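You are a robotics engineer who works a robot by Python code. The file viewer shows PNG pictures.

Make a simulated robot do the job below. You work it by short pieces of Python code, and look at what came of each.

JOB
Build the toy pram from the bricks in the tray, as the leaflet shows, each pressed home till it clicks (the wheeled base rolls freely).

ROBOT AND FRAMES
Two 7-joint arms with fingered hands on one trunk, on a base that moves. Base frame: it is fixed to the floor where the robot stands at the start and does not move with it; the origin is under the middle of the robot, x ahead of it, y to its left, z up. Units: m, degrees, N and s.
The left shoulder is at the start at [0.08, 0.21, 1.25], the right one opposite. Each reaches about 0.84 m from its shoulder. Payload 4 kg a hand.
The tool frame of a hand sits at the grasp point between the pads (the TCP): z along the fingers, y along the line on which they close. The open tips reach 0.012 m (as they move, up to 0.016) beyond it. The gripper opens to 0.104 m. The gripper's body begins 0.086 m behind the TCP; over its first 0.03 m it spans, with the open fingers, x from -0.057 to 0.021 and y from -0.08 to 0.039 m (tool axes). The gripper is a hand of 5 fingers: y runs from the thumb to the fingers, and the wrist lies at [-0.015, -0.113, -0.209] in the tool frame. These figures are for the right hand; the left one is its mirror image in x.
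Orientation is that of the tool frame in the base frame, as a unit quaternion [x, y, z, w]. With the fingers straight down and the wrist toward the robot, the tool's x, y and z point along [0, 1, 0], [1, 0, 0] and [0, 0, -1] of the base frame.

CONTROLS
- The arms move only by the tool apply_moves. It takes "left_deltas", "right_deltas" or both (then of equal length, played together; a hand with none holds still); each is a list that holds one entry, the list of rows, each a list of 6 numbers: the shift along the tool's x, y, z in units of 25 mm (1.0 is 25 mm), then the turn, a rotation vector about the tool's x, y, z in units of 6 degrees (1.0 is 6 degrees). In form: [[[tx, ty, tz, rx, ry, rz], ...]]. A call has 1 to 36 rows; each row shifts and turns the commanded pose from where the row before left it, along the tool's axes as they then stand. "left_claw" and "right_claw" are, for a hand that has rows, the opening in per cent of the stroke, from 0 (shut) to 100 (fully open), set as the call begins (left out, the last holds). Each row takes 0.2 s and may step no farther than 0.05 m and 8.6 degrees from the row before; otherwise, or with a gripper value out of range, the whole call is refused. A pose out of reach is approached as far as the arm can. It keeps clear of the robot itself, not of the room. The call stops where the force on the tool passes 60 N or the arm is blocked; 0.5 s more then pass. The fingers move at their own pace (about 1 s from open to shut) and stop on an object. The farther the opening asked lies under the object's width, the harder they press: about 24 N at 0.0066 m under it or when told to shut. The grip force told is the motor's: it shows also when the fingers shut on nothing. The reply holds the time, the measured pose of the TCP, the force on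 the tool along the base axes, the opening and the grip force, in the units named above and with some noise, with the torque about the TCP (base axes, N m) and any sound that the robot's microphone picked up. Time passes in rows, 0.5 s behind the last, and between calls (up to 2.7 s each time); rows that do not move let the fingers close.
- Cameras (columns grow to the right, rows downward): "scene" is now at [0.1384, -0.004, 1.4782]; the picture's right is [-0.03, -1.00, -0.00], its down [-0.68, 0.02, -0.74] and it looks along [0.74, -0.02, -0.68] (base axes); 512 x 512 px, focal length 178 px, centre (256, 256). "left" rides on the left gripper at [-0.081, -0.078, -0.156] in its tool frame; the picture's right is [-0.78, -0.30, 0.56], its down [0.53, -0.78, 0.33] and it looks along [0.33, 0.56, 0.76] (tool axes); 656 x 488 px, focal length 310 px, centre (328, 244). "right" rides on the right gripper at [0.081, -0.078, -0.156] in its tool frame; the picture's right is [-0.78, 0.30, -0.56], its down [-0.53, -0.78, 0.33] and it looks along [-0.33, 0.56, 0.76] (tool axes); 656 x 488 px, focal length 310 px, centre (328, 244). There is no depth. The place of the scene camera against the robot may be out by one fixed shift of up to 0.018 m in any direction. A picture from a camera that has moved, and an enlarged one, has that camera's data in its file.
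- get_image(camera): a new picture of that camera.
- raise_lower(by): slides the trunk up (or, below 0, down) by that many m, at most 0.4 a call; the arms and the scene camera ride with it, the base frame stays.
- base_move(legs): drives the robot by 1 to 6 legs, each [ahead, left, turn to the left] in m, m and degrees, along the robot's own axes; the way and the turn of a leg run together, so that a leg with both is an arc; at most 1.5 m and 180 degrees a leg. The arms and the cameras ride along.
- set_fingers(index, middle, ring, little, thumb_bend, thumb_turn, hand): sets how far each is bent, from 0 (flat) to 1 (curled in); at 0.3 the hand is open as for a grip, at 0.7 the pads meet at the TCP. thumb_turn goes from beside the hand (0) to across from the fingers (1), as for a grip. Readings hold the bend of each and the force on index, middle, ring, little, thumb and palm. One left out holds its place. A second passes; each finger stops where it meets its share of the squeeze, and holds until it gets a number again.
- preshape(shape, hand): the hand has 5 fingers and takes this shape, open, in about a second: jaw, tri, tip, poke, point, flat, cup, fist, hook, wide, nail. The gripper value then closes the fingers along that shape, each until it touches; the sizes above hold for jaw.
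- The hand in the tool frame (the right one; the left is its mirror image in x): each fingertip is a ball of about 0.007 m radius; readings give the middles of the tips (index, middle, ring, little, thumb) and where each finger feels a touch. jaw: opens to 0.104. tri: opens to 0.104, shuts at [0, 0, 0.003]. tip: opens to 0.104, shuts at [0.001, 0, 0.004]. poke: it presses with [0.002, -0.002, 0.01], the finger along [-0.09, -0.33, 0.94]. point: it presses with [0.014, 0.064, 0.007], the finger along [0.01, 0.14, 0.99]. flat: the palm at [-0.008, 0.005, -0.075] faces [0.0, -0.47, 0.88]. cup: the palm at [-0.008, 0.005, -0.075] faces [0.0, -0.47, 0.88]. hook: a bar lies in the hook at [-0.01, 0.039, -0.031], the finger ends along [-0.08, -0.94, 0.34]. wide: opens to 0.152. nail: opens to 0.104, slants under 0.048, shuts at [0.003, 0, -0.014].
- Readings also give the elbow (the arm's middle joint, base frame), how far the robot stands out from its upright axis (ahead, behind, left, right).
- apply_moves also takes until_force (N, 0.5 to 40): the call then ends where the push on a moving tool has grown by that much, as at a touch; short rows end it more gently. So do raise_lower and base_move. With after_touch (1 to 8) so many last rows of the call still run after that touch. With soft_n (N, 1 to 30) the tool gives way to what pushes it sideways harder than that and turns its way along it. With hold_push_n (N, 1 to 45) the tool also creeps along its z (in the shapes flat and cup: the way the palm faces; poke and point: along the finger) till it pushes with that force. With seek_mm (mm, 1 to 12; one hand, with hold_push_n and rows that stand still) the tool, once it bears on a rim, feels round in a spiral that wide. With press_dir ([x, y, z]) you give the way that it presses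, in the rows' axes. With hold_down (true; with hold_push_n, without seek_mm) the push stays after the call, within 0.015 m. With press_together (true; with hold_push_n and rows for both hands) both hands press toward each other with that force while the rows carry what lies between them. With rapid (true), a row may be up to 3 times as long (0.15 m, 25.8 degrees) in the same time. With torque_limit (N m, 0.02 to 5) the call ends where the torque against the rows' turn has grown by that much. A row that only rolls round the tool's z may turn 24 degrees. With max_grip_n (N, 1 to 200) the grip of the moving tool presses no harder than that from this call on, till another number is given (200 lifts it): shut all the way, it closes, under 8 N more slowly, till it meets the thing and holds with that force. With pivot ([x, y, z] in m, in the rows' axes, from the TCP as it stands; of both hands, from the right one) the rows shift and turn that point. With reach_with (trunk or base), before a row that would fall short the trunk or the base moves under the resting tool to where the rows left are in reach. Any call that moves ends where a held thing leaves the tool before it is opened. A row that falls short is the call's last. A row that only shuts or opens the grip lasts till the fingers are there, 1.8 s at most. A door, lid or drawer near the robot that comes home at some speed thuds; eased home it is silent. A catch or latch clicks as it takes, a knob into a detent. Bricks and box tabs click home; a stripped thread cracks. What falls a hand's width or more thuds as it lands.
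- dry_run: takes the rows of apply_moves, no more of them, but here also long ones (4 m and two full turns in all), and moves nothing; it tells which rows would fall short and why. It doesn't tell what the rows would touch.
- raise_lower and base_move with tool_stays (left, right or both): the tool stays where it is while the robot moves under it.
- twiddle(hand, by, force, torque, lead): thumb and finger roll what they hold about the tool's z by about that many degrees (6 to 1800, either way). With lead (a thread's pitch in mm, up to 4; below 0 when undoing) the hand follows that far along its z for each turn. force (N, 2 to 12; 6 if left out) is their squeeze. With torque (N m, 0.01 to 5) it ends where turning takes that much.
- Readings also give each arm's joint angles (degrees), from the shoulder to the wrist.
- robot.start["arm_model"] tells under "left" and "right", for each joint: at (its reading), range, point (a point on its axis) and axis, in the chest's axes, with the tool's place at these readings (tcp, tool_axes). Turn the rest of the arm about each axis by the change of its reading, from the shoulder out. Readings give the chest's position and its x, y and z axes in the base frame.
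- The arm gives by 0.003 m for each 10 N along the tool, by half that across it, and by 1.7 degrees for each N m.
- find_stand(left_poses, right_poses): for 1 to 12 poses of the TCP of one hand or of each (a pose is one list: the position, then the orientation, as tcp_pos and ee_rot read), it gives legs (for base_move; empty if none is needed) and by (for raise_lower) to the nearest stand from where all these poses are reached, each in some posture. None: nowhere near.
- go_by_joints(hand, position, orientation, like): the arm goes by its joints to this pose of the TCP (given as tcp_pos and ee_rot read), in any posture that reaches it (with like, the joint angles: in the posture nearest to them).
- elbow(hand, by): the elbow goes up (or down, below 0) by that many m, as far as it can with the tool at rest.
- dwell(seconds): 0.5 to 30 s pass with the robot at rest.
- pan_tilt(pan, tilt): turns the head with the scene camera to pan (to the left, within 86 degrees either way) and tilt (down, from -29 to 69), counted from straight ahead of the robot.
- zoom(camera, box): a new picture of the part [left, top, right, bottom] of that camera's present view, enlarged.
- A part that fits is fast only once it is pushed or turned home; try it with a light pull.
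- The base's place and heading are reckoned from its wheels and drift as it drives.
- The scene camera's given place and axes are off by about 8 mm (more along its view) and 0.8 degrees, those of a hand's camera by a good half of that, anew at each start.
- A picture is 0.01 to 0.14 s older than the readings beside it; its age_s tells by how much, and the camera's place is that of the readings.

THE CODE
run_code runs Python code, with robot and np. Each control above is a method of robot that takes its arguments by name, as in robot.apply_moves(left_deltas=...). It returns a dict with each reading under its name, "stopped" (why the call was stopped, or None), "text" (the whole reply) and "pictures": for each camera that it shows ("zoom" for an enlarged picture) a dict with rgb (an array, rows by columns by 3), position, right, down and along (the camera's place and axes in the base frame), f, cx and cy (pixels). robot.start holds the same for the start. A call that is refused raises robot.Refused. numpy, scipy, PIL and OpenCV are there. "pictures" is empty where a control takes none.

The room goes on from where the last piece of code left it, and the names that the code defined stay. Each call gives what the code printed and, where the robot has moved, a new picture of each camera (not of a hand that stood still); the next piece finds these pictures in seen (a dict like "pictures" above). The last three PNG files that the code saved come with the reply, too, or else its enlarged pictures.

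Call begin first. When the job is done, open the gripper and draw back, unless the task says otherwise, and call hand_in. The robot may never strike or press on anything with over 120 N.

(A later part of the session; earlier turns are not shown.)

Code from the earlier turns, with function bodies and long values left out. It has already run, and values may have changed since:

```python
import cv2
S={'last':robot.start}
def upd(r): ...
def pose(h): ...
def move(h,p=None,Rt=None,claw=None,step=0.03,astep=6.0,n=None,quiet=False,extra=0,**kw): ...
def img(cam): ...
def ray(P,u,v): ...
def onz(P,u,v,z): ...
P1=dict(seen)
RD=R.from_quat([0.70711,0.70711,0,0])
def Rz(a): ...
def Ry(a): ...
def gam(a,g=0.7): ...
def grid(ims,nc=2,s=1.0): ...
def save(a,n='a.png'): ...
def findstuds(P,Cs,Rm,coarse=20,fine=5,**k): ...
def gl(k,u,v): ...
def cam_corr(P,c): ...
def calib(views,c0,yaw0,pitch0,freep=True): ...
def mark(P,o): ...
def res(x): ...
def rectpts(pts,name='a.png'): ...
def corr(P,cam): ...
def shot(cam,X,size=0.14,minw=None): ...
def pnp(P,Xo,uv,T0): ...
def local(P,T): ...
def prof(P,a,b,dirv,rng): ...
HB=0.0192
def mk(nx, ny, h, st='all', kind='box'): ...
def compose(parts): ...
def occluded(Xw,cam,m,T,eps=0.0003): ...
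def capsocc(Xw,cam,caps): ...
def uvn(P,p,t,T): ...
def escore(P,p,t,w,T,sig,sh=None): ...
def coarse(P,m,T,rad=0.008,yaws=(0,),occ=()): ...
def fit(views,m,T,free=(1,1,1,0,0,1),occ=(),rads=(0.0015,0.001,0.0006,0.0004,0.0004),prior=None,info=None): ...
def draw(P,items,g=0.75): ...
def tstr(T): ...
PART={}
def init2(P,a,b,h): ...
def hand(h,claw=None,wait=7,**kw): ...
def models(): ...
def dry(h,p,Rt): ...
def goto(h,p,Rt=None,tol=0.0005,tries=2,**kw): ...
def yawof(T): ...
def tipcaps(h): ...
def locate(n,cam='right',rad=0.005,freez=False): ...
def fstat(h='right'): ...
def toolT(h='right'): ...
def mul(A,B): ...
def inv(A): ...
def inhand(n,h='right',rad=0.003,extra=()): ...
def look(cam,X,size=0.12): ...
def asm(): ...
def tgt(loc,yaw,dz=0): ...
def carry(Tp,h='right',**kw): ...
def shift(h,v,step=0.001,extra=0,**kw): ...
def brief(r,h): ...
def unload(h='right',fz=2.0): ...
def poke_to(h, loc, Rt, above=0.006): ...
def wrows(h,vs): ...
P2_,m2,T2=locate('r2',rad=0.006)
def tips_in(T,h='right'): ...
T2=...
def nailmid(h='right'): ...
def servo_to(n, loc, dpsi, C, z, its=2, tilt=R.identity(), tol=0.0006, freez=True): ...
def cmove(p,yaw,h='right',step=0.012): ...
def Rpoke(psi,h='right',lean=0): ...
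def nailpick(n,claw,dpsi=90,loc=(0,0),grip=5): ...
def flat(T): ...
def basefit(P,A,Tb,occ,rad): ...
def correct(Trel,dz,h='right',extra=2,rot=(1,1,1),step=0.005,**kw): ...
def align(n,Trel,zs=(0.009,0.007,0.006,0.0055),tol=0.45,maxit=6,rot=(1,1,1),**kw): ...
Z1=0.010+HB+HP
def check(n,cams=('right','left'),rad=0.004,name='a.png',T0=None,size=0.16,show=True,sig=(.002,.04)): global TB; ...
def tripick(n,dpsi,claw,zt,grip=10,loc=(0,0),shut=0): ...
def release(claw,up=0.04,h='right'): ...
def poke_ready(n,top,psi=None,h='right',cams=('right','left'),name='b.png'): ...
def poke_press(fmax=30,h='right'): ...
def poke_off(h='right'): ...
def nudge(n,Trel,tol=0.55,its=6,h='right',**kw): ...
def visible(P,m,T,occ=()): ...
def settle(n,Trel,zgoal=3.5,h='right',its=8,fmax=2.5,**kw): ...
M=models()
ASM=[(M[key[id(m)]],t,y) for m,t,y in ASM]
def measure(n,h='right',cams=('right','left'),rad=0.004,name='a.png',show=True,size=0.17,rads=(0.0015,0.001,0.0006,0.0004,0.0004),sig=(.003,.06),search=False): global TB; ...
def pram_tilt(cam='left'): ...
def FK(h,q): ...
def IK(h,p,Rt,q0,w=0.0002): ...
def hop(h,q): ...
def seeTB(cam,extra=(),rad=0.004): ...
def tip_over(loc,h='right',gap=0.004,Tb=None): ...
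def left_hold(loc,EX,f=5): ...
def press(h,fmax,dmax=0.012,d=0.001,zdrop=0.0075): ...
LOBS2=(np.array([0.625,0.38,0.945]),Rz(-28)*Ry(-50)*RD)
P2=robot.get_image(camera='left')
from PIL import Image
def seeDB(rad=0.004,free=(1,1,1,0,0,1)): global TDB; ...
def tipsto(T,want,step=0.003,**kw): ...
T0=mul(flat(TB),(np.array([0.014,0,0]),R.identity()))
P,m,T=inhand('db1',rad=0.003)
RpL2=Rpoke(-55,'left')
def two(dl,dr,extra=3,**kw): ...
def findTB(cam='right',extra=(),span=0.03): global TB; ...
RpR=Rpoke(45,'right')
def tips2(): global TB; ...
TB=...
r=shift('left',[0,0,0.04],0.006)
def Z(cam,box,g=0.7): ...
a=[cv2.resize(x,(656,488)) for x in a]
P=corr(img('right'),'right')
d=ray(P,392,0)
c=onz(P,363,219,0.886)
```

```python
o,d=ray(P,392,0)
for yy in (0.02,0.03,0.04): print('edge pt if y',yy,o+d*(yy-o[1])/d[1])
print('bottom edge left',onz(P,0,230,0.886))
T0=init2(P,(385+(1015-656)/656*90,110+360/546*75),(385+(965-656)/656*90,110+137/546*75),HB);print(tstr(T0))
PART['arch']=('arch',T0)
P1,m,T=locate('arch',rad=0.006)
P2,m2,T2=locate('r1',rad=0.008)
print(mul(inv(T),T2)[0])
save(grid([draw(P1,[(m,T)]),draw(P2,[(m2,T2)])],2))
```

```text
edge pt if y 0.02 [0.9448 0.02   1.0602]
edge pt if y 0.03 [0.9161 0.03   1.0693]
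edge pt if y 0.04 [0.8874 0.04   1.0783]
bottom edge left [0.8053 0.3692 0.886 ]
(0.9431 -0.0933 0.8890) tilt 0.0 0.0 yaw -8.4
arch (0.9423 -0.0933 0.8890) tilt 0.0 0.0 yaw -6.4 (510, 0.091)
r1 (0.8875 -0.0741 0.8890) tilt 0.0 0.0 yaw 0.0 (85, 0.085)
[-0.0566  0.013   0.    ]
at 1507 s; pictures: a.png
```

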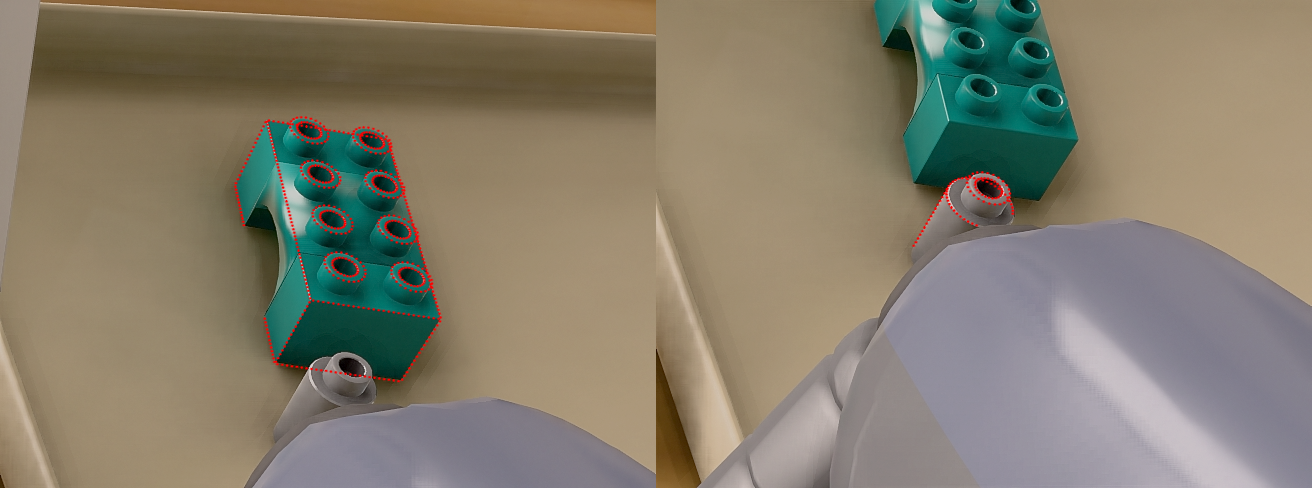

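```python
Ta=PART['arch'][1];Rp=Rpoke(15,'right')
X=Ta[0]+[0,0,HB];print(dry('right',X+[0,0,0.01],Rp))
move('right',[0.72,-0.08,1.0],Rp,quiet=True)
move('right',X+[-0.06,-0.01,0.07],Rp,quiet=True,step=0.02)
goto('right',X+[0,0,0.035],Rp)
P,m,T=locate('arch',rad=0.007,freez=True)
tip_over([0,0,HB],'right',0.010,T);P,m,T=locate('arch',rad=0.003,freez=True);print(tips_in(T)[0])
tip_over([0,0,HB],'right',0.005,T);P,m,T=locate('arch',rad=0.003,freez=True);print(tips_in(T)[0])
save(draw(P,[(m,T)]))
```

```text
every row is in reach
arch (0.9450 -0.0957 0.8865) tilt 0.0 0.0 yaw -6.3 (411, 0.108)
arch (0.9436 -0.0958 0.8885) tilt 0.0 0.0 yaw -6.2 (411, 0.108)
[ 0.1 -0.  36.5]
arch (0.9431 -0.0964 0.8886) tilt 0.0 0.0 yaw -6.2 (360, 0.108)
[-0.   0.2 30.7]
at 1517 s; pictures: scene, right, a.png
```

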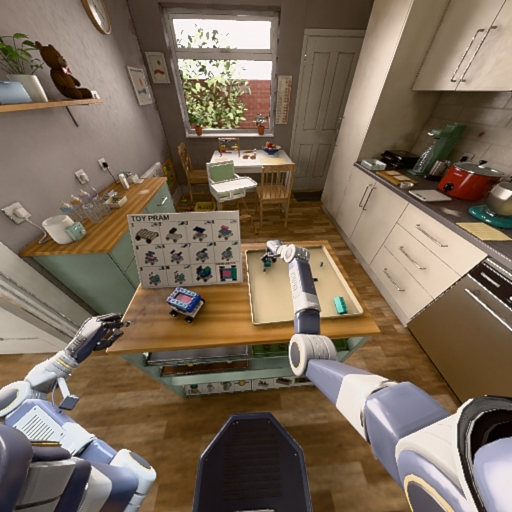

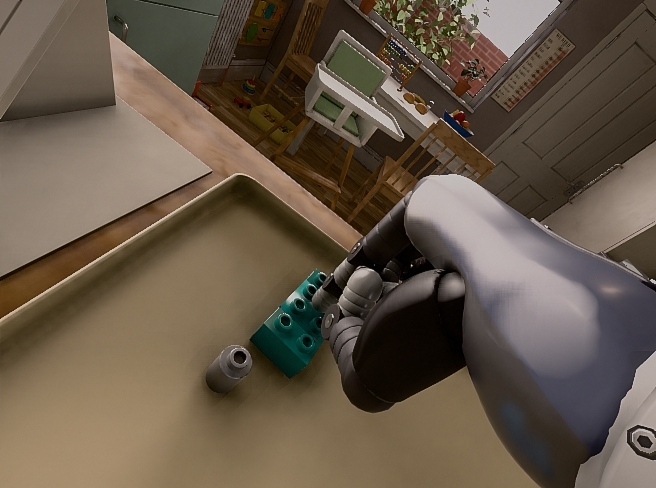

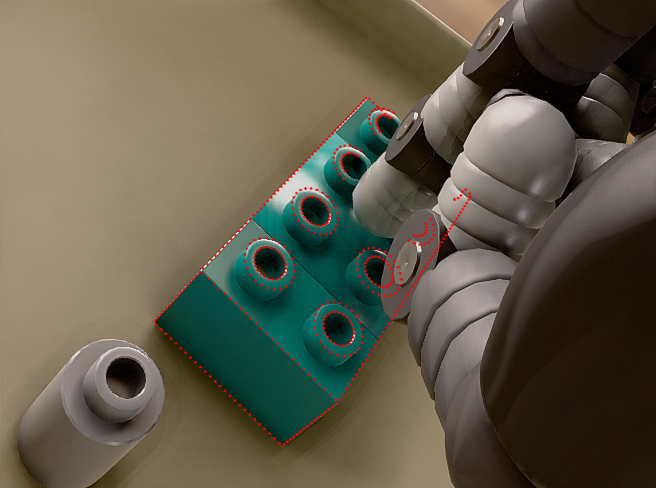

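```python
for i in range(7):
    r=shift('right',[0,0,-0.001],0.001,extra=2);f=r['right_finger forces'][0];print(f,r['right_ft_force'])
    if f>0.5:break
P,m,T=locate('arch',rad=0.003,freez=True);print(tips_in(T)[0]);p0=pose('right')[0]
r=shift('right',[0.0,-0.022,0],0.003,until_force=4,extra=1);brief(r,'right');print(r['right_finger forces'])
PART['arch']=('arch',(T[0]+pose('right')[0]-p0,T[1]))
P,m,T=locate('arch',rad=0.005,freez=True);print(tips_in(T)[0]);save(draw(P,[(m,T)]))
```

```text
0.0 [-0.3, 0.1, 0.5]
0.1 [0.1, 0.3, 0.7]
0.1 [0.0, 0.7, -0.2]
0.1 [0.3, 0.0, 0.1]
0.1 [0.1, -0.3, -0.4]
0.6 [-0.1, 0.1, 1.2]
arch (0.9432 -0.0967 0.8880) tilt 0.0 0.0 yaw -6.1 (341, 0.108)
[-0.7  0.3 25.9]
right t 1523.6 pos [0.9431, -0.1213, 0.9175] F [0.0, 0.2, 0.6] w 0.0 g 0.0 stop: 
[0.2, 0.0, 0.1, 0.1, 0.0, 0.1]
arch (0.9448 -0.1177 0.8882) tilt 0.0 0.0 yaw -5.9 (344, 0.109)
[-0.3  0.1 26.2]
at 1524 s; pictures: scene, right, a.png
```

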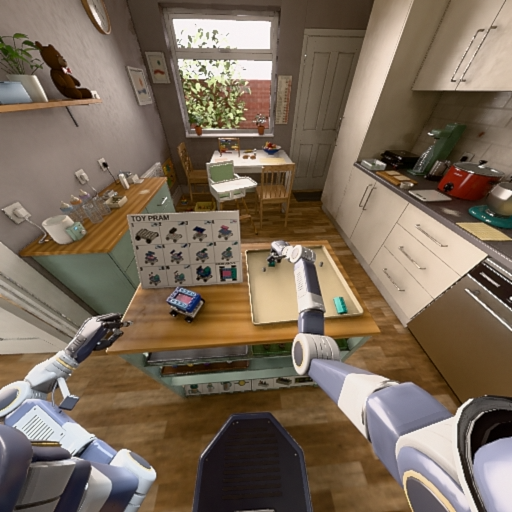

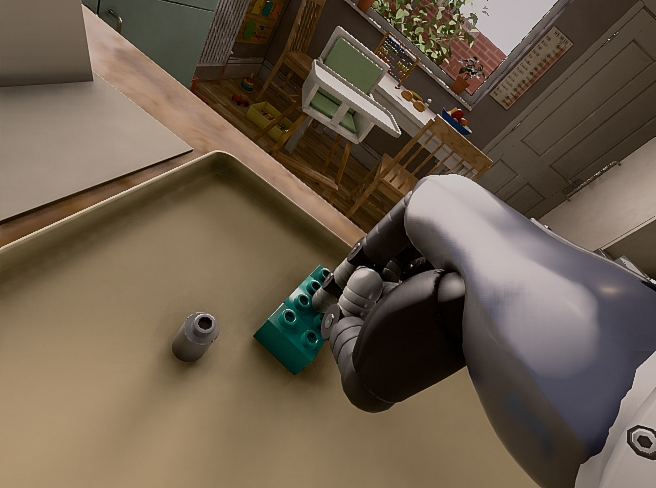

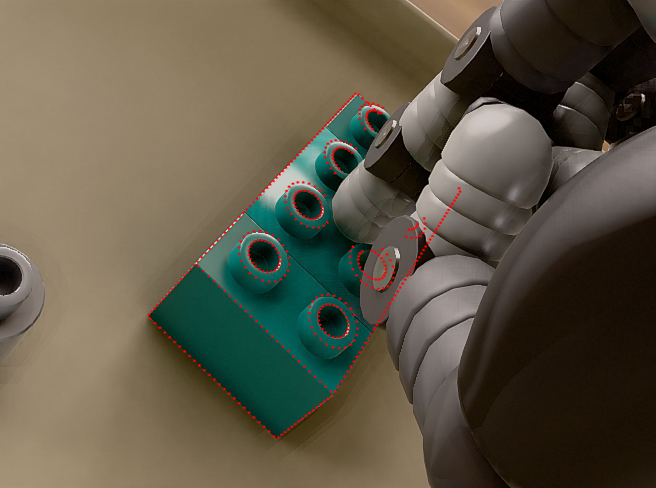

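```python
p0=pose('right')[0]
r=shift('right',[-0.02,-0.03,0],0.004,until_force=4);r=shift('right',[-0.06,-0.015,0],0.004,until_force=4,extra=1);brief(r,'right')
PART['arch']=('arch',(T[0]+pose('right')[0]-p0,T[1]))
P,m,T=locate('arch',rad=0.006,freez=True);print(tips_in(T)[0])
r=shift('right',[0,0,0.07],0.006)
upd(robot.preshape(shape='tri',hand='right'))
r=move('right',T[0]+[0,0,0.09],Rz(yawof(T))*RD,claw=80,max_grip_n=12,extra=3)
P,m,T=locate('arch',rad=0.006);fstat();save(draw(P,[(m,T)]))
```

```text
right t 1529.8 pos [0.8632, -0.1661, 0.918] F [0.9, -0.4, 1.5] w 0.0 g 0.0 stop: 
arch (0.8660 -0.1629 0.8881) tilt 0.0 0.0 yaw -9.3 (337, 0.111)
[-2.6  0.6 27.7]
right t 1535.7 pos [0.8685, -0.1616, 0.9781] F [-0.4, -0.5, 0.4] w 0.084 g 0.2 stop: 
arch (0.8647 -0.1632 0.8890) tilt 0.0 0.0 yaw -9.3 (607, 0.109)
  fingers [0.1, 0.1, 0.0, 0.0, 0.0, 0.0] w 0.084 g 0.2 tips [[7.6, 47.7, 4.2], [-8.6, 48.1, 4.4], [-0.2, -49.3, 2.9]]
at 1536 s; pictures: scene, right, a.png
```

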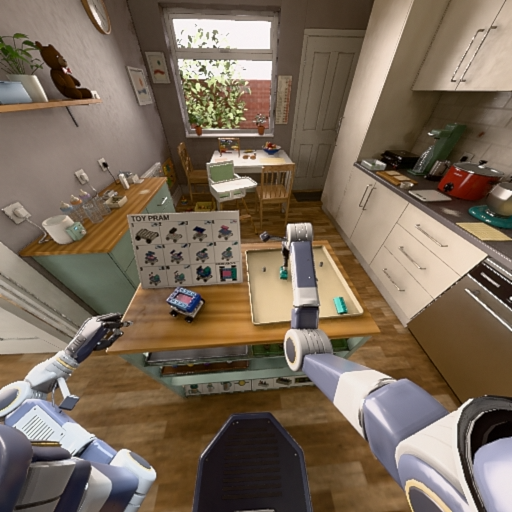

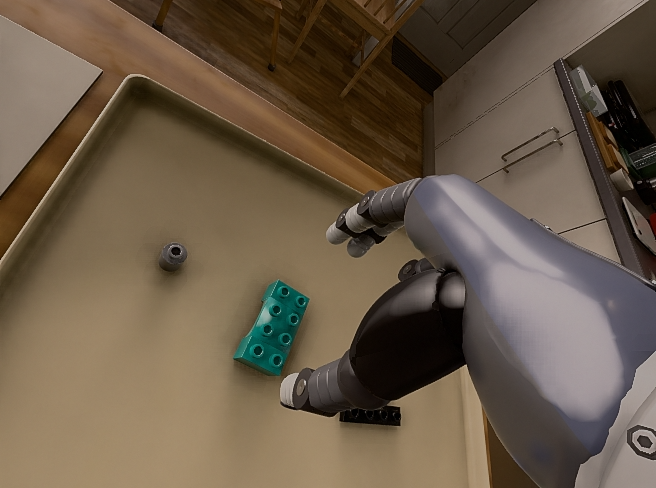

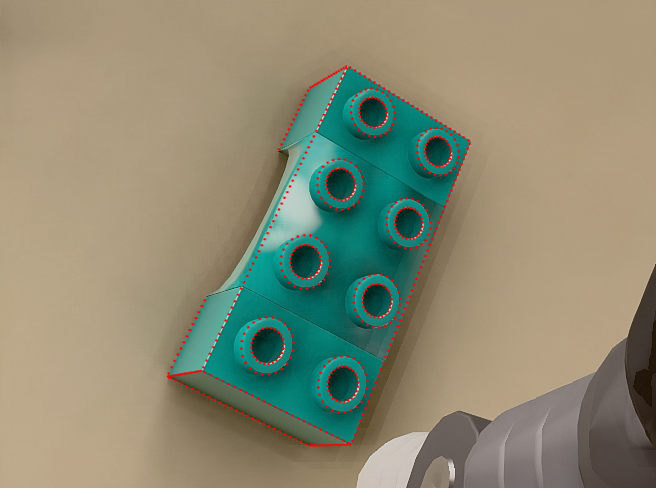

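```python
P,m,T=tripick('arch',0,80,0.016,grip=10,shut=45)
print(tips_in(T));save(draw(P,[(m,T)]))
```

```text
every row is in reach
arch (0.8641 -0.1646 0.8890) tilt 0.0 0.0 yaw -9.5 (598, 0.109)
arch (0.8641 -0.1646 0.8891) tilt 0.0 0.0 yaw -9.5 (602, 0.109)
  err [  1.2  -1.7 -14.9]
arch (0.8648 -0.1642 0.8896) tilt 0.0 0.0 yaw -9.4 (598, 0.109)
  err [ 0.5  0.6 -0.4]
arch (0.8648 -0.1642 0.8896) tilt 0.0 0.0 yaw -9.4 (599, 0.109)
  err [ 0.5  0.6 -4.4]
arch (0.8649 -0.1644 0.8880) tilt 0.0 0.0 yaw -9.3 (593, 0.109)
  err [ 0.3  0.1 -0.7]
right t 1543.1 pos [0.865, -0.1639, 0.9078] F [-0.6, -0.8, -0.6] w 0.0839 g 0.1 stop: 
arch (0.8651 -0.1644 0.8882) tilt 0.0 0.0 yaw -9.3 (562, 0.11)
tool in part [-0.   1.  19.2]
  fingers [1.9, 2.5, 0.0, 0.0, 4.1, 0.1] w 0.0616 g 5.5 tips [[8.9, 35.7, 3.5], [-9.4, 35.9, 3.5], [0.2, -38.9, 3.1]]
  fingers [4.4, 4.7, 0.0, 0.0, 9.2, 0.0] w 0.0589 g 9.9 tips [[8.2, 34.7, 4.0], [-9.0, 35.3, 3.6], [1.1, -39.5, 3.0]]
arch (0.8635 -0.1643 0.8883) tilt 0.0 0.0 yaw -10.1 (503, 0.109)
[[ 35.9   8.6  11.7]
 [ 36.7  -8.6  12.2]
 [-38.2   0.5  12.4]]
right t 1549.6 pos [0.8658, -0.1631, 0.9177] F [-0.5, 0.4, 0.0] w 0.0589 g 10.1 stop: 
held (0.8632 -0.1632 0.9024) tilt -0.7 0.2 yaw -10.1 (531, 0.11) in tool [ 0.  -1.5 15.4]
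[[ 36.    8.6  11.7]
 [ 36.8  -8.6  12. ]
 [-38.1   0.4  12.2]]
at 1550 s; pictures: scene, right, a.png
```

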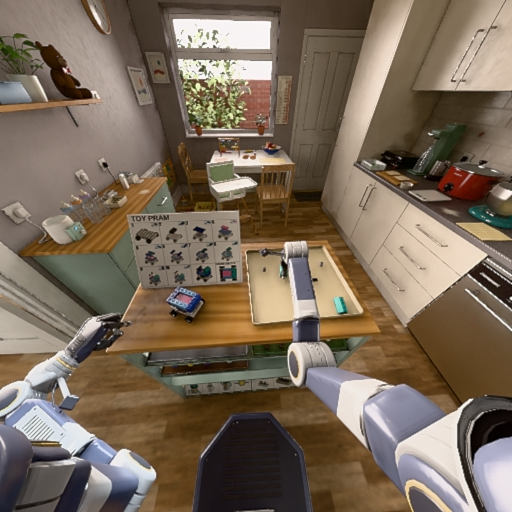

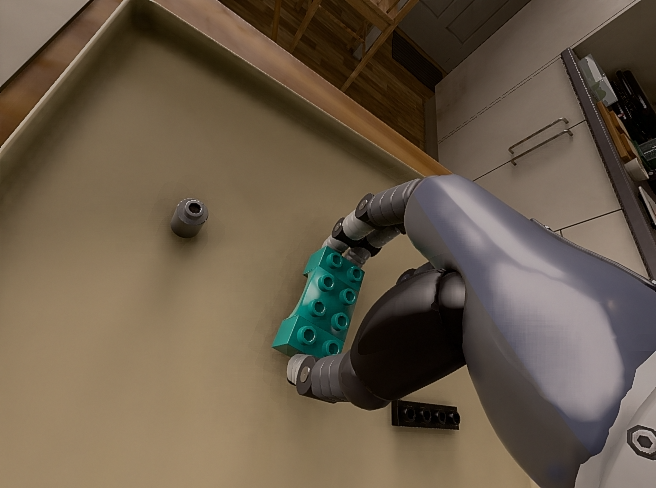

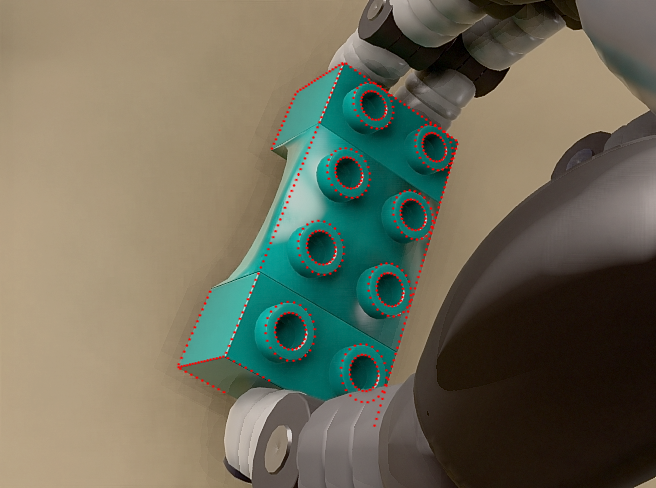

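```python
LOC=np.array([0.032,0,Z1+HB]);YAW=-90
yw=yawof(TB)+YAW
cmove([0.85,-0.165,0.96],-10,step=0.015);cmove([0.70,-0.10,0.995],yw,step=0.02);cmove([0.68,0.12,1.0],yw,step=0.02)
Tp=tgt(LOC,YAW,0.035);cmove(Tp[0],yw)
P,m,T=inhand('arch',rad=0.002);fstat()
findTB('right',(),0.006)
carry(tgt(LOC,YAW,0.018))
Trel=measure('arch',rad=0.004)
```

```text
held (0.7175 0.2551 0.9945) tilt 1.2 0.4 yaw -22.9 (518, 0.11) in tool [ 0.2 -1.6 15.4]
  fingers [4.8, 4.7, 0.1, 0.0, 9.4, 0.0] w 0.0585 g 10.7 tips [[9.4, 34.4, 4.2], [-9.0, 35.3, 3.6], [-0.4, -39.0, 3.9]]
right (0.7058 0.2239 0.9075) tilt 0.4 -0.0 yaw 66.7 (870, 0.158)
right (0.7050 0.2236 0.9063) tilt 0.2 -0.1 yaw 67.0 (634, 0.151); left (0.7063 0.2225 0.9066) tilt 0.3 0.2 yaw 67.0 (931, 0.101); 
OFF [ 1.79  0.38 18.38] deg [ 0.9  0.6 -0.5] (one cam [ 1.5  0.  17.8] ) in tool [ 0.4 -2.  14.8] [-179.4   -0.6   90.6]
at 1562 s; pictures: scene, right, a.png
```

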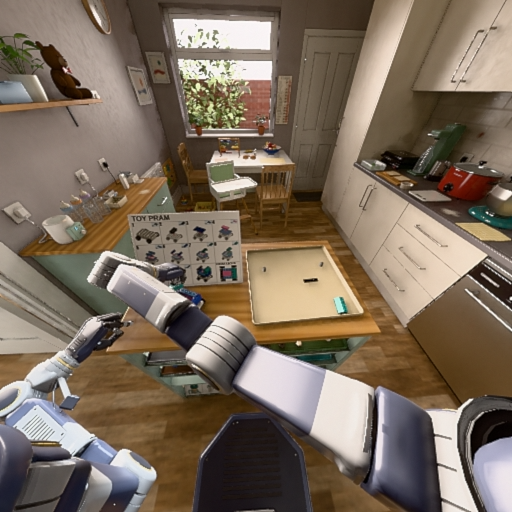

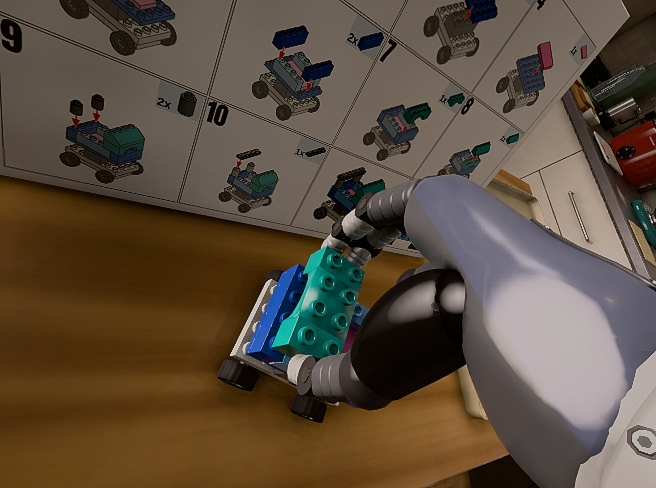

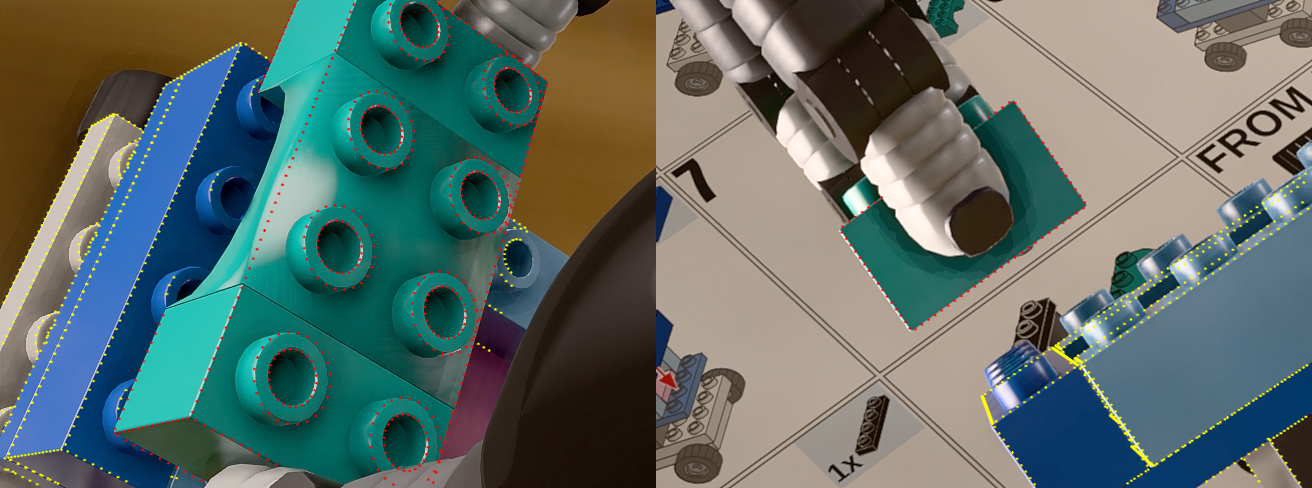

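```python
Trel=align('arch',Trel,zs=(0.009,0.007,0.006,0.0055),maxit=5)
Trel=nudge('arch',Trel,tol=0.45,its=4)
Trel=settle('arch',Trel,zgoal=3.6)
Trel=measure('arch',rad=0.002);brief(S['last'],'right');fstat()
```

```text
OFF [1.21 0.23 9.57] deg [0.3 0.2 0.3] (one cam [1.  0.  9.2] ) in tool [ 0.5 -1.9 15.1] [-179.7   -0.7   90.3]
OFF [-0.41  0.2   6.18] deg [-0.1  0.2 -0.2] (one cam [-0.6  0.   5.9] ) in tool [ 0.5 -1.8 15.1] [-179.7   -0.7   90.4]
OFF [-0.33  0.06  6.46] deg [-0.1  0.2 -0.2] (one cam [-0.5 -0.1  6.1] ) in tool [ 0.5 -1.9 15.1] [-179.7   -0.7   90.4]
OFF [-0.39  0.06  6.47] deg [-0.2  0.3 -0.3] (one cam [-0.6 -0.2  6.1] ) in tool [ 0.5 -1.8 15.1] [-179.8   -0.6   90.5]
   F [0.1, 0.3, 0.4] base tilt [ 0.2 -0.1]
OFF [-0.43 -0.    5.24] deg [-0.2  1.  -0.5] (one cam [-0.6 -0.2  4.9] ) in tool [ 0.1 -1.8 15. ] [179.3  -0.4  91. ]
   F [0.7, 0.3, 0.6] base tilt [ 0.1 -0.2]
OFF [0.   0.36 4.12] deg [-0.2  1.  -0.5] (one cam [-0.2  0.2  3.8] ) in tool [ 0.1 -1.8 15. ] [179.2  -0.4  91. ]
   F [-0.3, 0.3, -0.4] base tilt [ 0.1 -0.1]
OFF [0.05 0.4  4.16] deg [-0.2  1.  -0.5] (one cam [-0.1  0.2  3.8] ) in tool [ 0.1 -1.8 15. ] [179.2  -0.4  91. ]
   F [-0.6, 0.3, 0.5] base tilt [ 0.1 -0.1]
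OFF [0.2  0.18 3.61] deg [0.3 0.8 0. ] (one cam [-0.1 -0.1  3.1] ) in tool [ 0.1 -2.  14.5] [179.5  -1.   90.7]
   F [0.5, 0.8, -0.3] base tilt [ 0.2 -0.1]
OFF [-0.68  0.42  5.19] deg [-0.5  0.5  0.4] (one cam [-0.   0.6  5.9] ) in tool [ 0.7 -1.7 15.6] [179.7  -0.1  90.2]
   F [0.5, 0.8, 1.5] base tilt [ 0.2 -0.1]
OFF [ 0.05 -0.09  2.65] deg [-0.4  0.1  0.1] (one cam [ 0.  -0.1  2.6] ) in tool [ 0.2 -2.1 14.8] [-179.7   -0.3   90.3]
   F [0.2, 0.0, 2.6] base tilt [ 0.2 -0.3]
right (0.7058 0.2240 0.9056) tilt 0.2 -0.1 yaw 67.1 (567, 0.145); left (0.6903 0.2294 0.9035) tilt 0.1 0.2 yaw 68.1 (479, 0.104); 
OFF [ 0.05 -0.03  2.92] deg [-0.3 -0.   0. ] (one cam [-0.  -0.1  2.8] ) in tool [ 0.2 -2.1 14.7] [-179.8   -0.3   90.3]
right t 1570.9 pos [0.7199, 0.2522, 0.9804] F [0.2, 0.0, 2.6] w 0.0577 g 10.0 stop: 
  fingers [4.3, 5.1, 0.0, 0.0, 9.5, 0.0] w 0.0577 g 10.0 tips [[8.1, 35.5, 4.1], [-8.5, 35.1, 3.8], [-0.3, -38.5, 2.2]]
at 1571 s; pictures: scene, right, a.png
```

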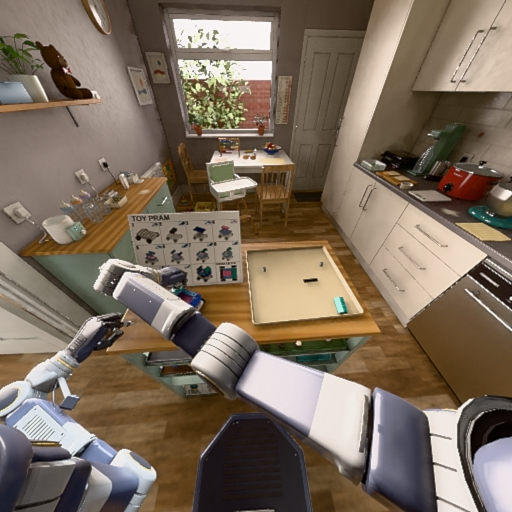

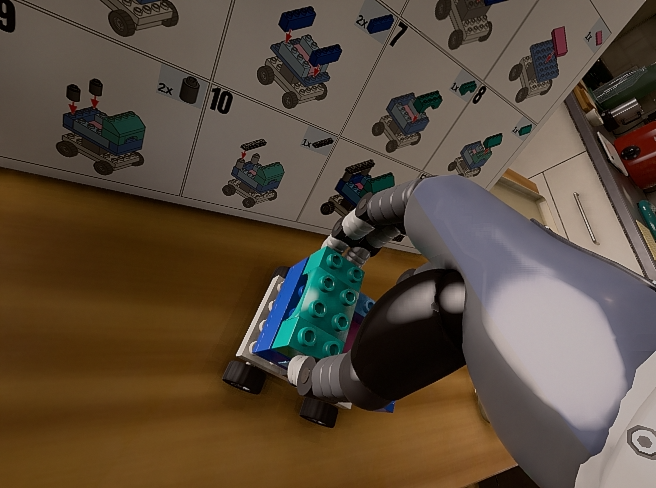

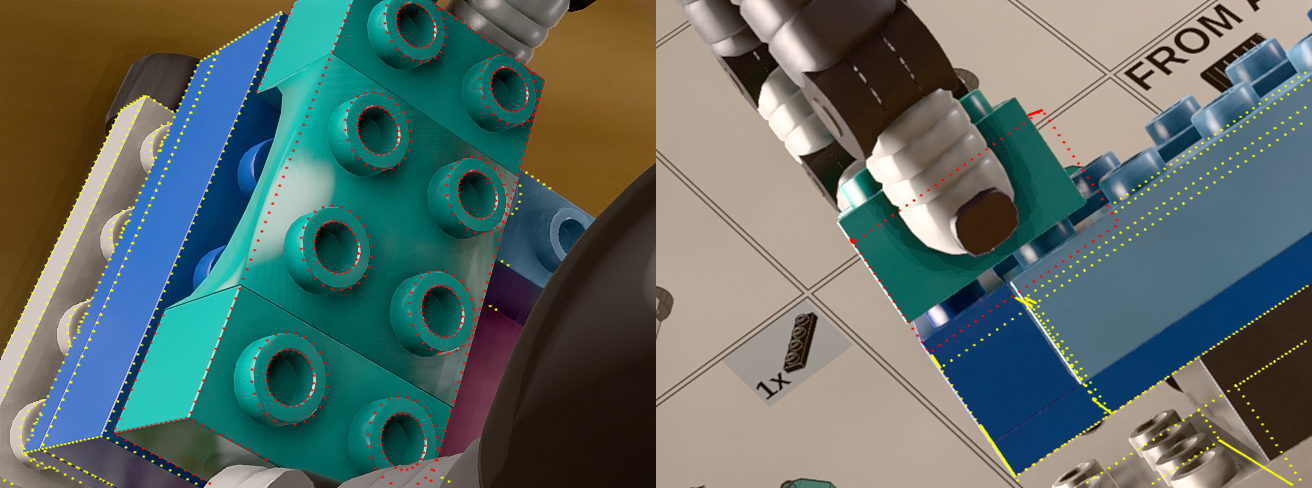

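```python
S['dTBleft']=np.array([0.0005,-0.0012,0.0])
Trel=measure('arch',rad=0.002,show=False)
r=press('right',4.5,dmax=0.003,d=0.0008)
Trel=measure('arch',rad=0.002,show=False)
unload('right');hand('right',76,wait=7);shift('right',[0,0,0.035],0.005,extra=1)
Tq=check('arch',rad=0.004)
```

```text
OFF [0.17 0.1  3.13] deg [-0.2 -0.1  0. ] (one cam [-0.  -0.1  2.8] ) in tool [ 0.4 -2.2 14.5] [-179.7   -0.4   90.3]
press 980.6:3 979.8:5 F [-1.3, 1.3, 4.6] []  
OFF [0.17 0.06 2.92] deg [-0.2 -0.6  0.1] (one cam [-0.  -0.2  2.6] ) in tool [ 0.7 -2.4 14.4] [-179.4   -0.3   90.3]
right t 1574.7 pos [0.721, 0.252, 0.98] F [-2.1, 0.4, -0.2] w 0.0598 g 10.1 stop: 
right (0.7072 0.2223 0.9059) tilt 0.0 -0.1 yaw 66.7 (808, 0.135); left (0.7064 0.2234 0.9067) tilt 0.2 0.1 yaw 68.0 (833, 0.114); 
OFF mm [ 0.13 -0.05  2.89] deg [-0.4 -0.4  0. ] (628, 0.09)
at 1579 s; pictures: scene, right, a.png
```

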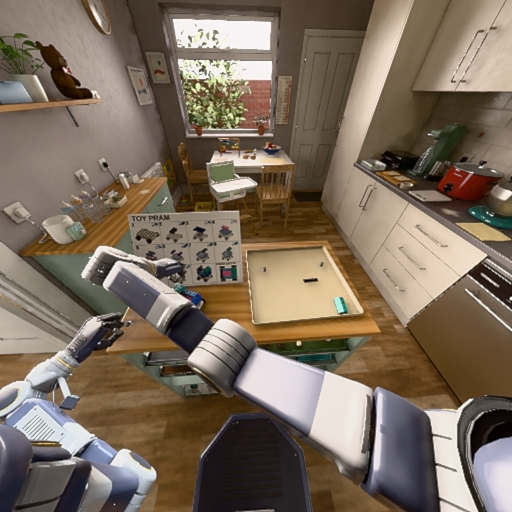

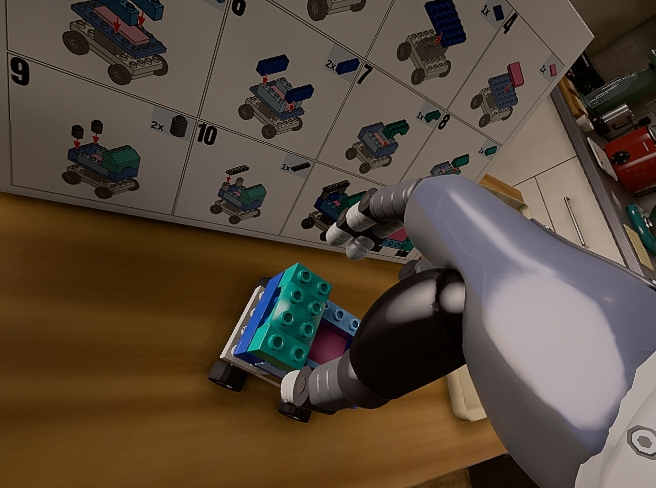

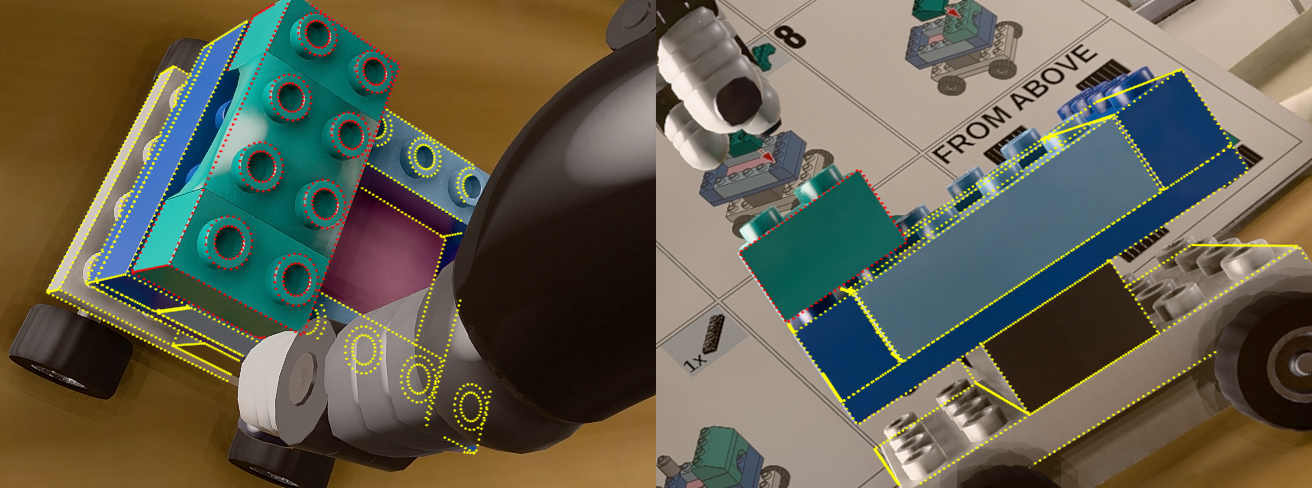

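```python
r=shift('right',TB[1].apply([-0.05,0.01,0.02]),0.015)
upd(robot.preshape(shape='poke',hand='right'));r=hand('right',None,wait=6,max_grip_n=12)
topR=np.array([-0.0405,0.0075,Z1+HB+0.0042])
X=TB[0]+TB[1].apply(topR)
move('right',X+[0,0,0.06],RpR,quiet=True);goto('right',X+[0,0,0.03],RpR)
EX=[(M['arch'],(0.032,0,Z1+HB+0.0029),-90)]
findTB('right',EX,0.006)
locA=np.array([0.032,0,Z1+2*HB+0.0029])
X=TB[0]+TB[1].apply(locA)
move('left',[0.65,0.38,1.01],Rz(-42)*Ry(-30)*RD,quiet=True,astep=4)
r=move('left',X+TB[1].apply([0.035,0,0.04]),RpL2,step=0.015,astep=4,until_force=4,quiet=True)
r=move('left',X+TB[1].apply([0.0,0,0.028]),RpL2,step=0.005,until_force=3,extra=1,quiet=True)
S['dTBleft']=np.zeros(3);Tl=seeTB('left',EX,0.006);S['dTBleft']=Tl[0]-TB[0];print(tstr(Tl),S['fit'])
tip_over(locA,'left',0.009,Tl);tip_over(topR,'right',0.005)
a,b=tips2()
def show2(n='a.png'): save(grid([draw(S['Pright'],[(S['A'],TB)]),draw(S['Pleft'],[(S['A'],(TB[0]+S['dTBleft'],TB[1]))])],2),n)
show2()
```

```text
right (0.7069 0.2244 0.9069) tilt -0.1 0.2 yaw 66.4 (1925, 0.152)
(0.7052 0.2234 0.9052) tilt -0.1 -0.0 yaw 66.5 (1634, 0.131)
   tips [-41.    7.1  72. ] [31.2  0.8 93. ]
at 1600 s; pictures: scene, right, left, a.png
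```

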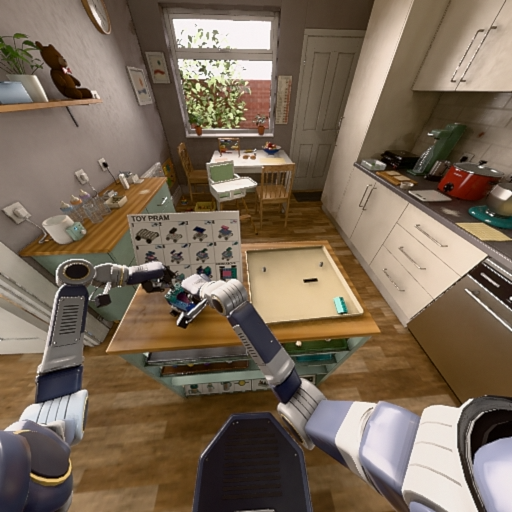

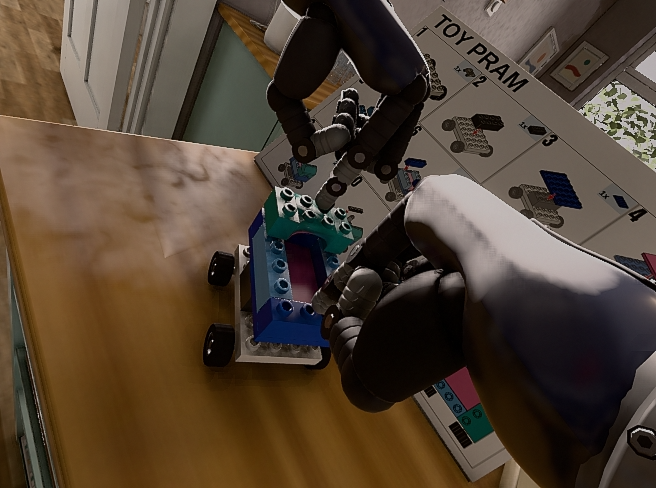

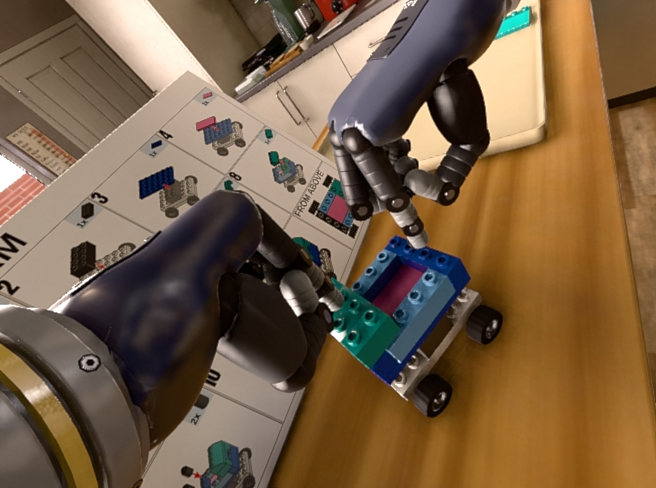

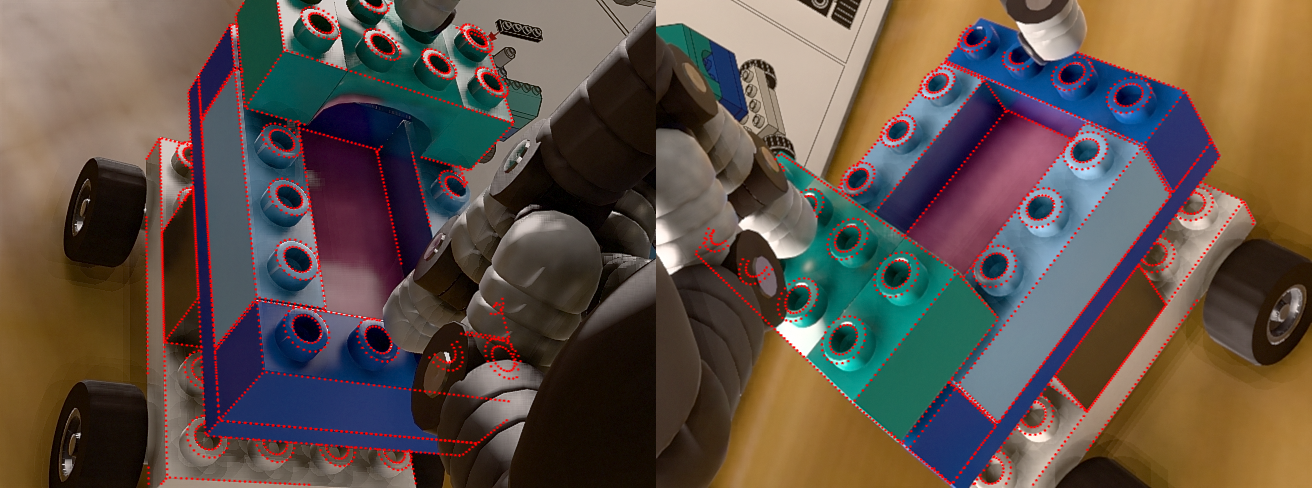

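```python
def Tleft(): return (TB[0]+S['dTBleft'],TB[1])
def land(h,f,d=0.001,n=14):
    for i in range(n):
        if S['last'][h+'_finger forces'][0]>f:break
        r=shift(h,[0,0,-d],d/2,extra=2)
        if r['stopped'] or 'heard' in r['text']:brief(r,h);break
    print(h,'landed',S['last'][h+'_ft_force'],S['last'][h+'_finger forces'][0])
tip_over(locA,'left',0.004,Tleft());a,b=tips2()
land('left',2.5);a,b=tips2()
tip_over(topR,'right',0.002);a,b=tips2()
land('right',3.0,0.0008);a,b=tips2()
if np.abs(b[:2]-[32,0]).max()<2.5 and np.abs(a[:2]-[-40,8]).max()<2.5:
  for i in range(14):
    fl=S['last']['left_ft_force'][2];fr=S['last']['right_ft_force'][2]
    r=two(-0.0012,-0.0007 if fr<max(3.5,0.33*fl) else 0,extra=1)
    if S['snd'] or r['stopped'] or r['left_ft_force'][2]>19:break
    a,b=tips2()
    if np.abs(b[:2]-[32,0]).max()>3.5 or np.abs(a[:2]-[-40,8]).max()>3.8:break
Tq=check('arch',rad=0.003)
```

```text
tips [-40.8   7.2  71.8] [32.8  0.2 88. ]
left landed [0.3, -0.4, 2.6] 3.1
   tips [-40.6   7.4  72. ] [32.8 -0.7 83.4]
   tips [-41.    7.3  68. ] [32.6 -1.4 84.3]
right landed [-0.2, -1.3, 3.8] 4.0
   tips [-41.3   7.9  65. ] [32.4 -1.8 84.4]
L [-0.2, 1.0, 3.9] 0.9924 R [0.0, -1.8, 3.5] 0.9746 [] 
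   tips [-41.6   8.2  65.3] [32.  -2.1 84.3]
L [1.0, 0.7, 6.4] 0.9923 R [-0.9, -0.5, 4.1] 0.9746 [] 
   tips [-41.8   8.2  65.2] [32.5 -0.6 84.2]
L [0.5, -0.3, 7.9] 0.9919 R [-0.4, -0.8, 3.6] 0.9748 [] 
   tips [-41.8   8.3  65.6] [31.8 -1.4 83.9]
L [2.0, -2.1, 8.1] 0.991 R [0.6, 1.3, 2.2] 0.9742 [] 
   tips [-42.2   8.1  64.8] [32.   0.  82.9]
L [1.8, -0.8, 9.7] 0.9905 R [0.7, 0.0, 5.4] 0.9743 [] 
   tips [-42.4   8.4  64.6] [31.7  0.6 82.4]
L [3.6, -0.8, 10.1] 0.991 R [-0.9, -0.1, 4.5] 0.9747 [] 
   tips [-41.4   8.3  64.3] [33.5  2.4 82.7]
L [3.3, -1.5, 13.3] 0.9908 R [0.0, -0.3, 2.9] 0.9741 [] 
   tips [-41.    7.2  64.1] [33.7  5.5 82.4]
right (0.7072 0.2265 0.9064) tilt -0.0 0.2 yaw 66.7 (1188, 0.116); left (0.7077 0.2250 0.9065) tilt -0.0 0.1 yaw 66.8 (1180, 0.13); 
OFF mm [0.02 0.14 0.7 ] deg [-1.3  0.1 -0. ] (592, 0.082)
at 1621 s; pictures: scene, right, left, a.png
```

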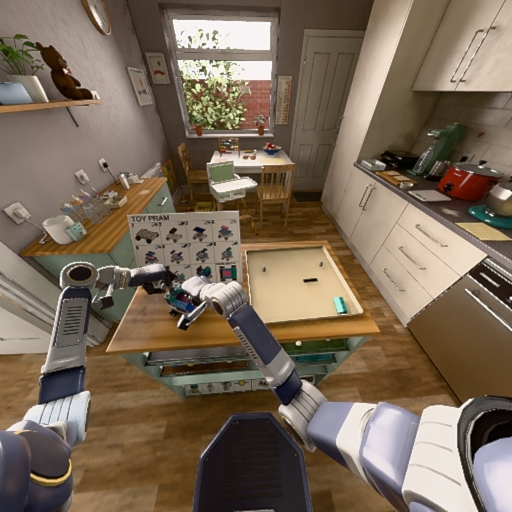

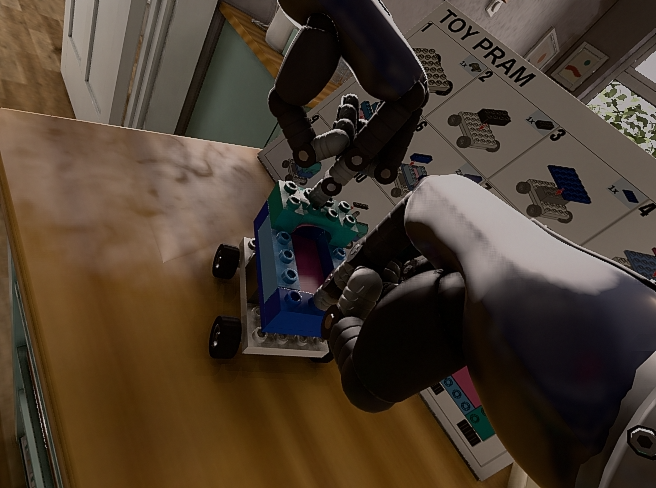

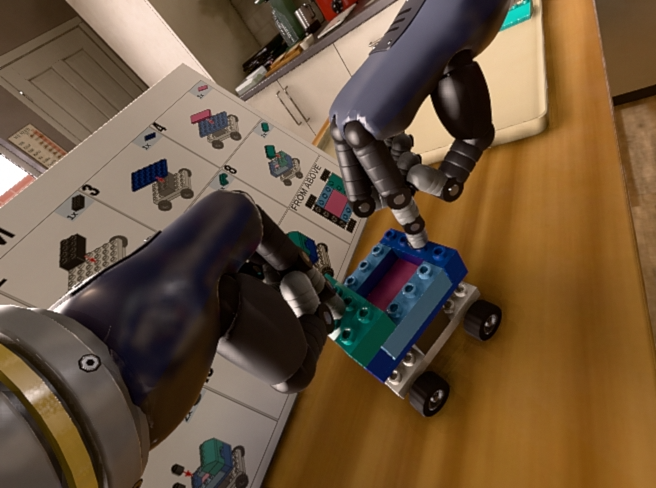

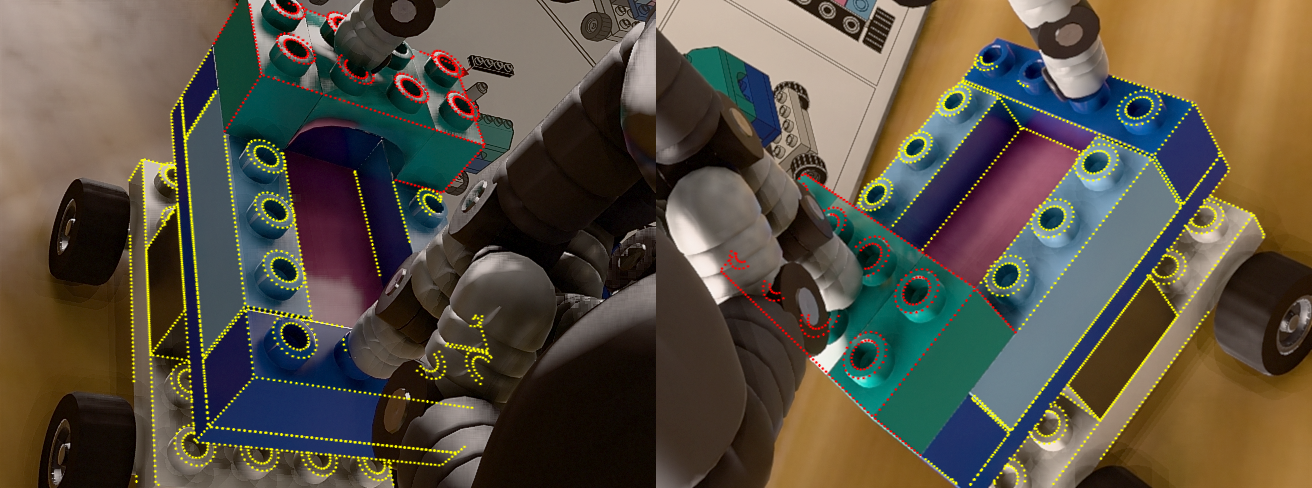

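```python
r=two(TB[1].apply([-0.0008,-0.002,0.001]),-0.0005,extra=1);a,b=tips2()
for i in range(12):
    if S['snd']:break
    fl=S['last']['left_ft_force'][2];fr=S['last']['right_ft_force'][2]
    e=np.clip((np.array([31.5,-1.5])-b[:2])*0.0003,-0.0015,0.0015)
    r=two(TB[1].apply(np.r_[e,-0.001 if abs(b[1]+1)<2.5 else 0]),-0.0007 if fr<max(3.5,0.33*fl) else 0,extra=1)
    if S['snd'] or r['stopped'] or r['left_ft_force'][2]>19:break
    a,b=tips2()
    if np.abs(b[:2]-[32,0]).max()>7 or np.abs(a[:2]-[-40,8]).max()>3.8:break
Tq=check('arch',rad=0.003)
```

```text
L [2.0, -0.3, 11.0] 0.9907 R [-1.6, -1.0, 4.8] 0.9734 [] 
   tips [-41.3   7.7  63.9] [33.4  4.8 82.2]
L [1.8, 1.1, 11.0] 0.9908 R [-1.4, 0.5, 4.3] 0.9734 [] 
   tips [-41.3   7.7  63.9] [33.3  3.7 82.9]
L [-0.8, 0.8, 10.5] 0.9896 R [0.1, -0.2, 4.1] 0.9736 ['heard: click'] 
right (0.7075 0.2250 0.9062) tilt 0.1 0.2 yaw 66.7 (1195, 0.115); left (0.7074 0.2241 0.9047) tilt 0.1 0.2 yaw 66.8 (1166, 0.13); 
OFF mm [0.01 0.08 0.18] deg [-0.3 -0.  -0.1] (566, 0.084)
at 1625 s; pictures: scene, left, a.png
```

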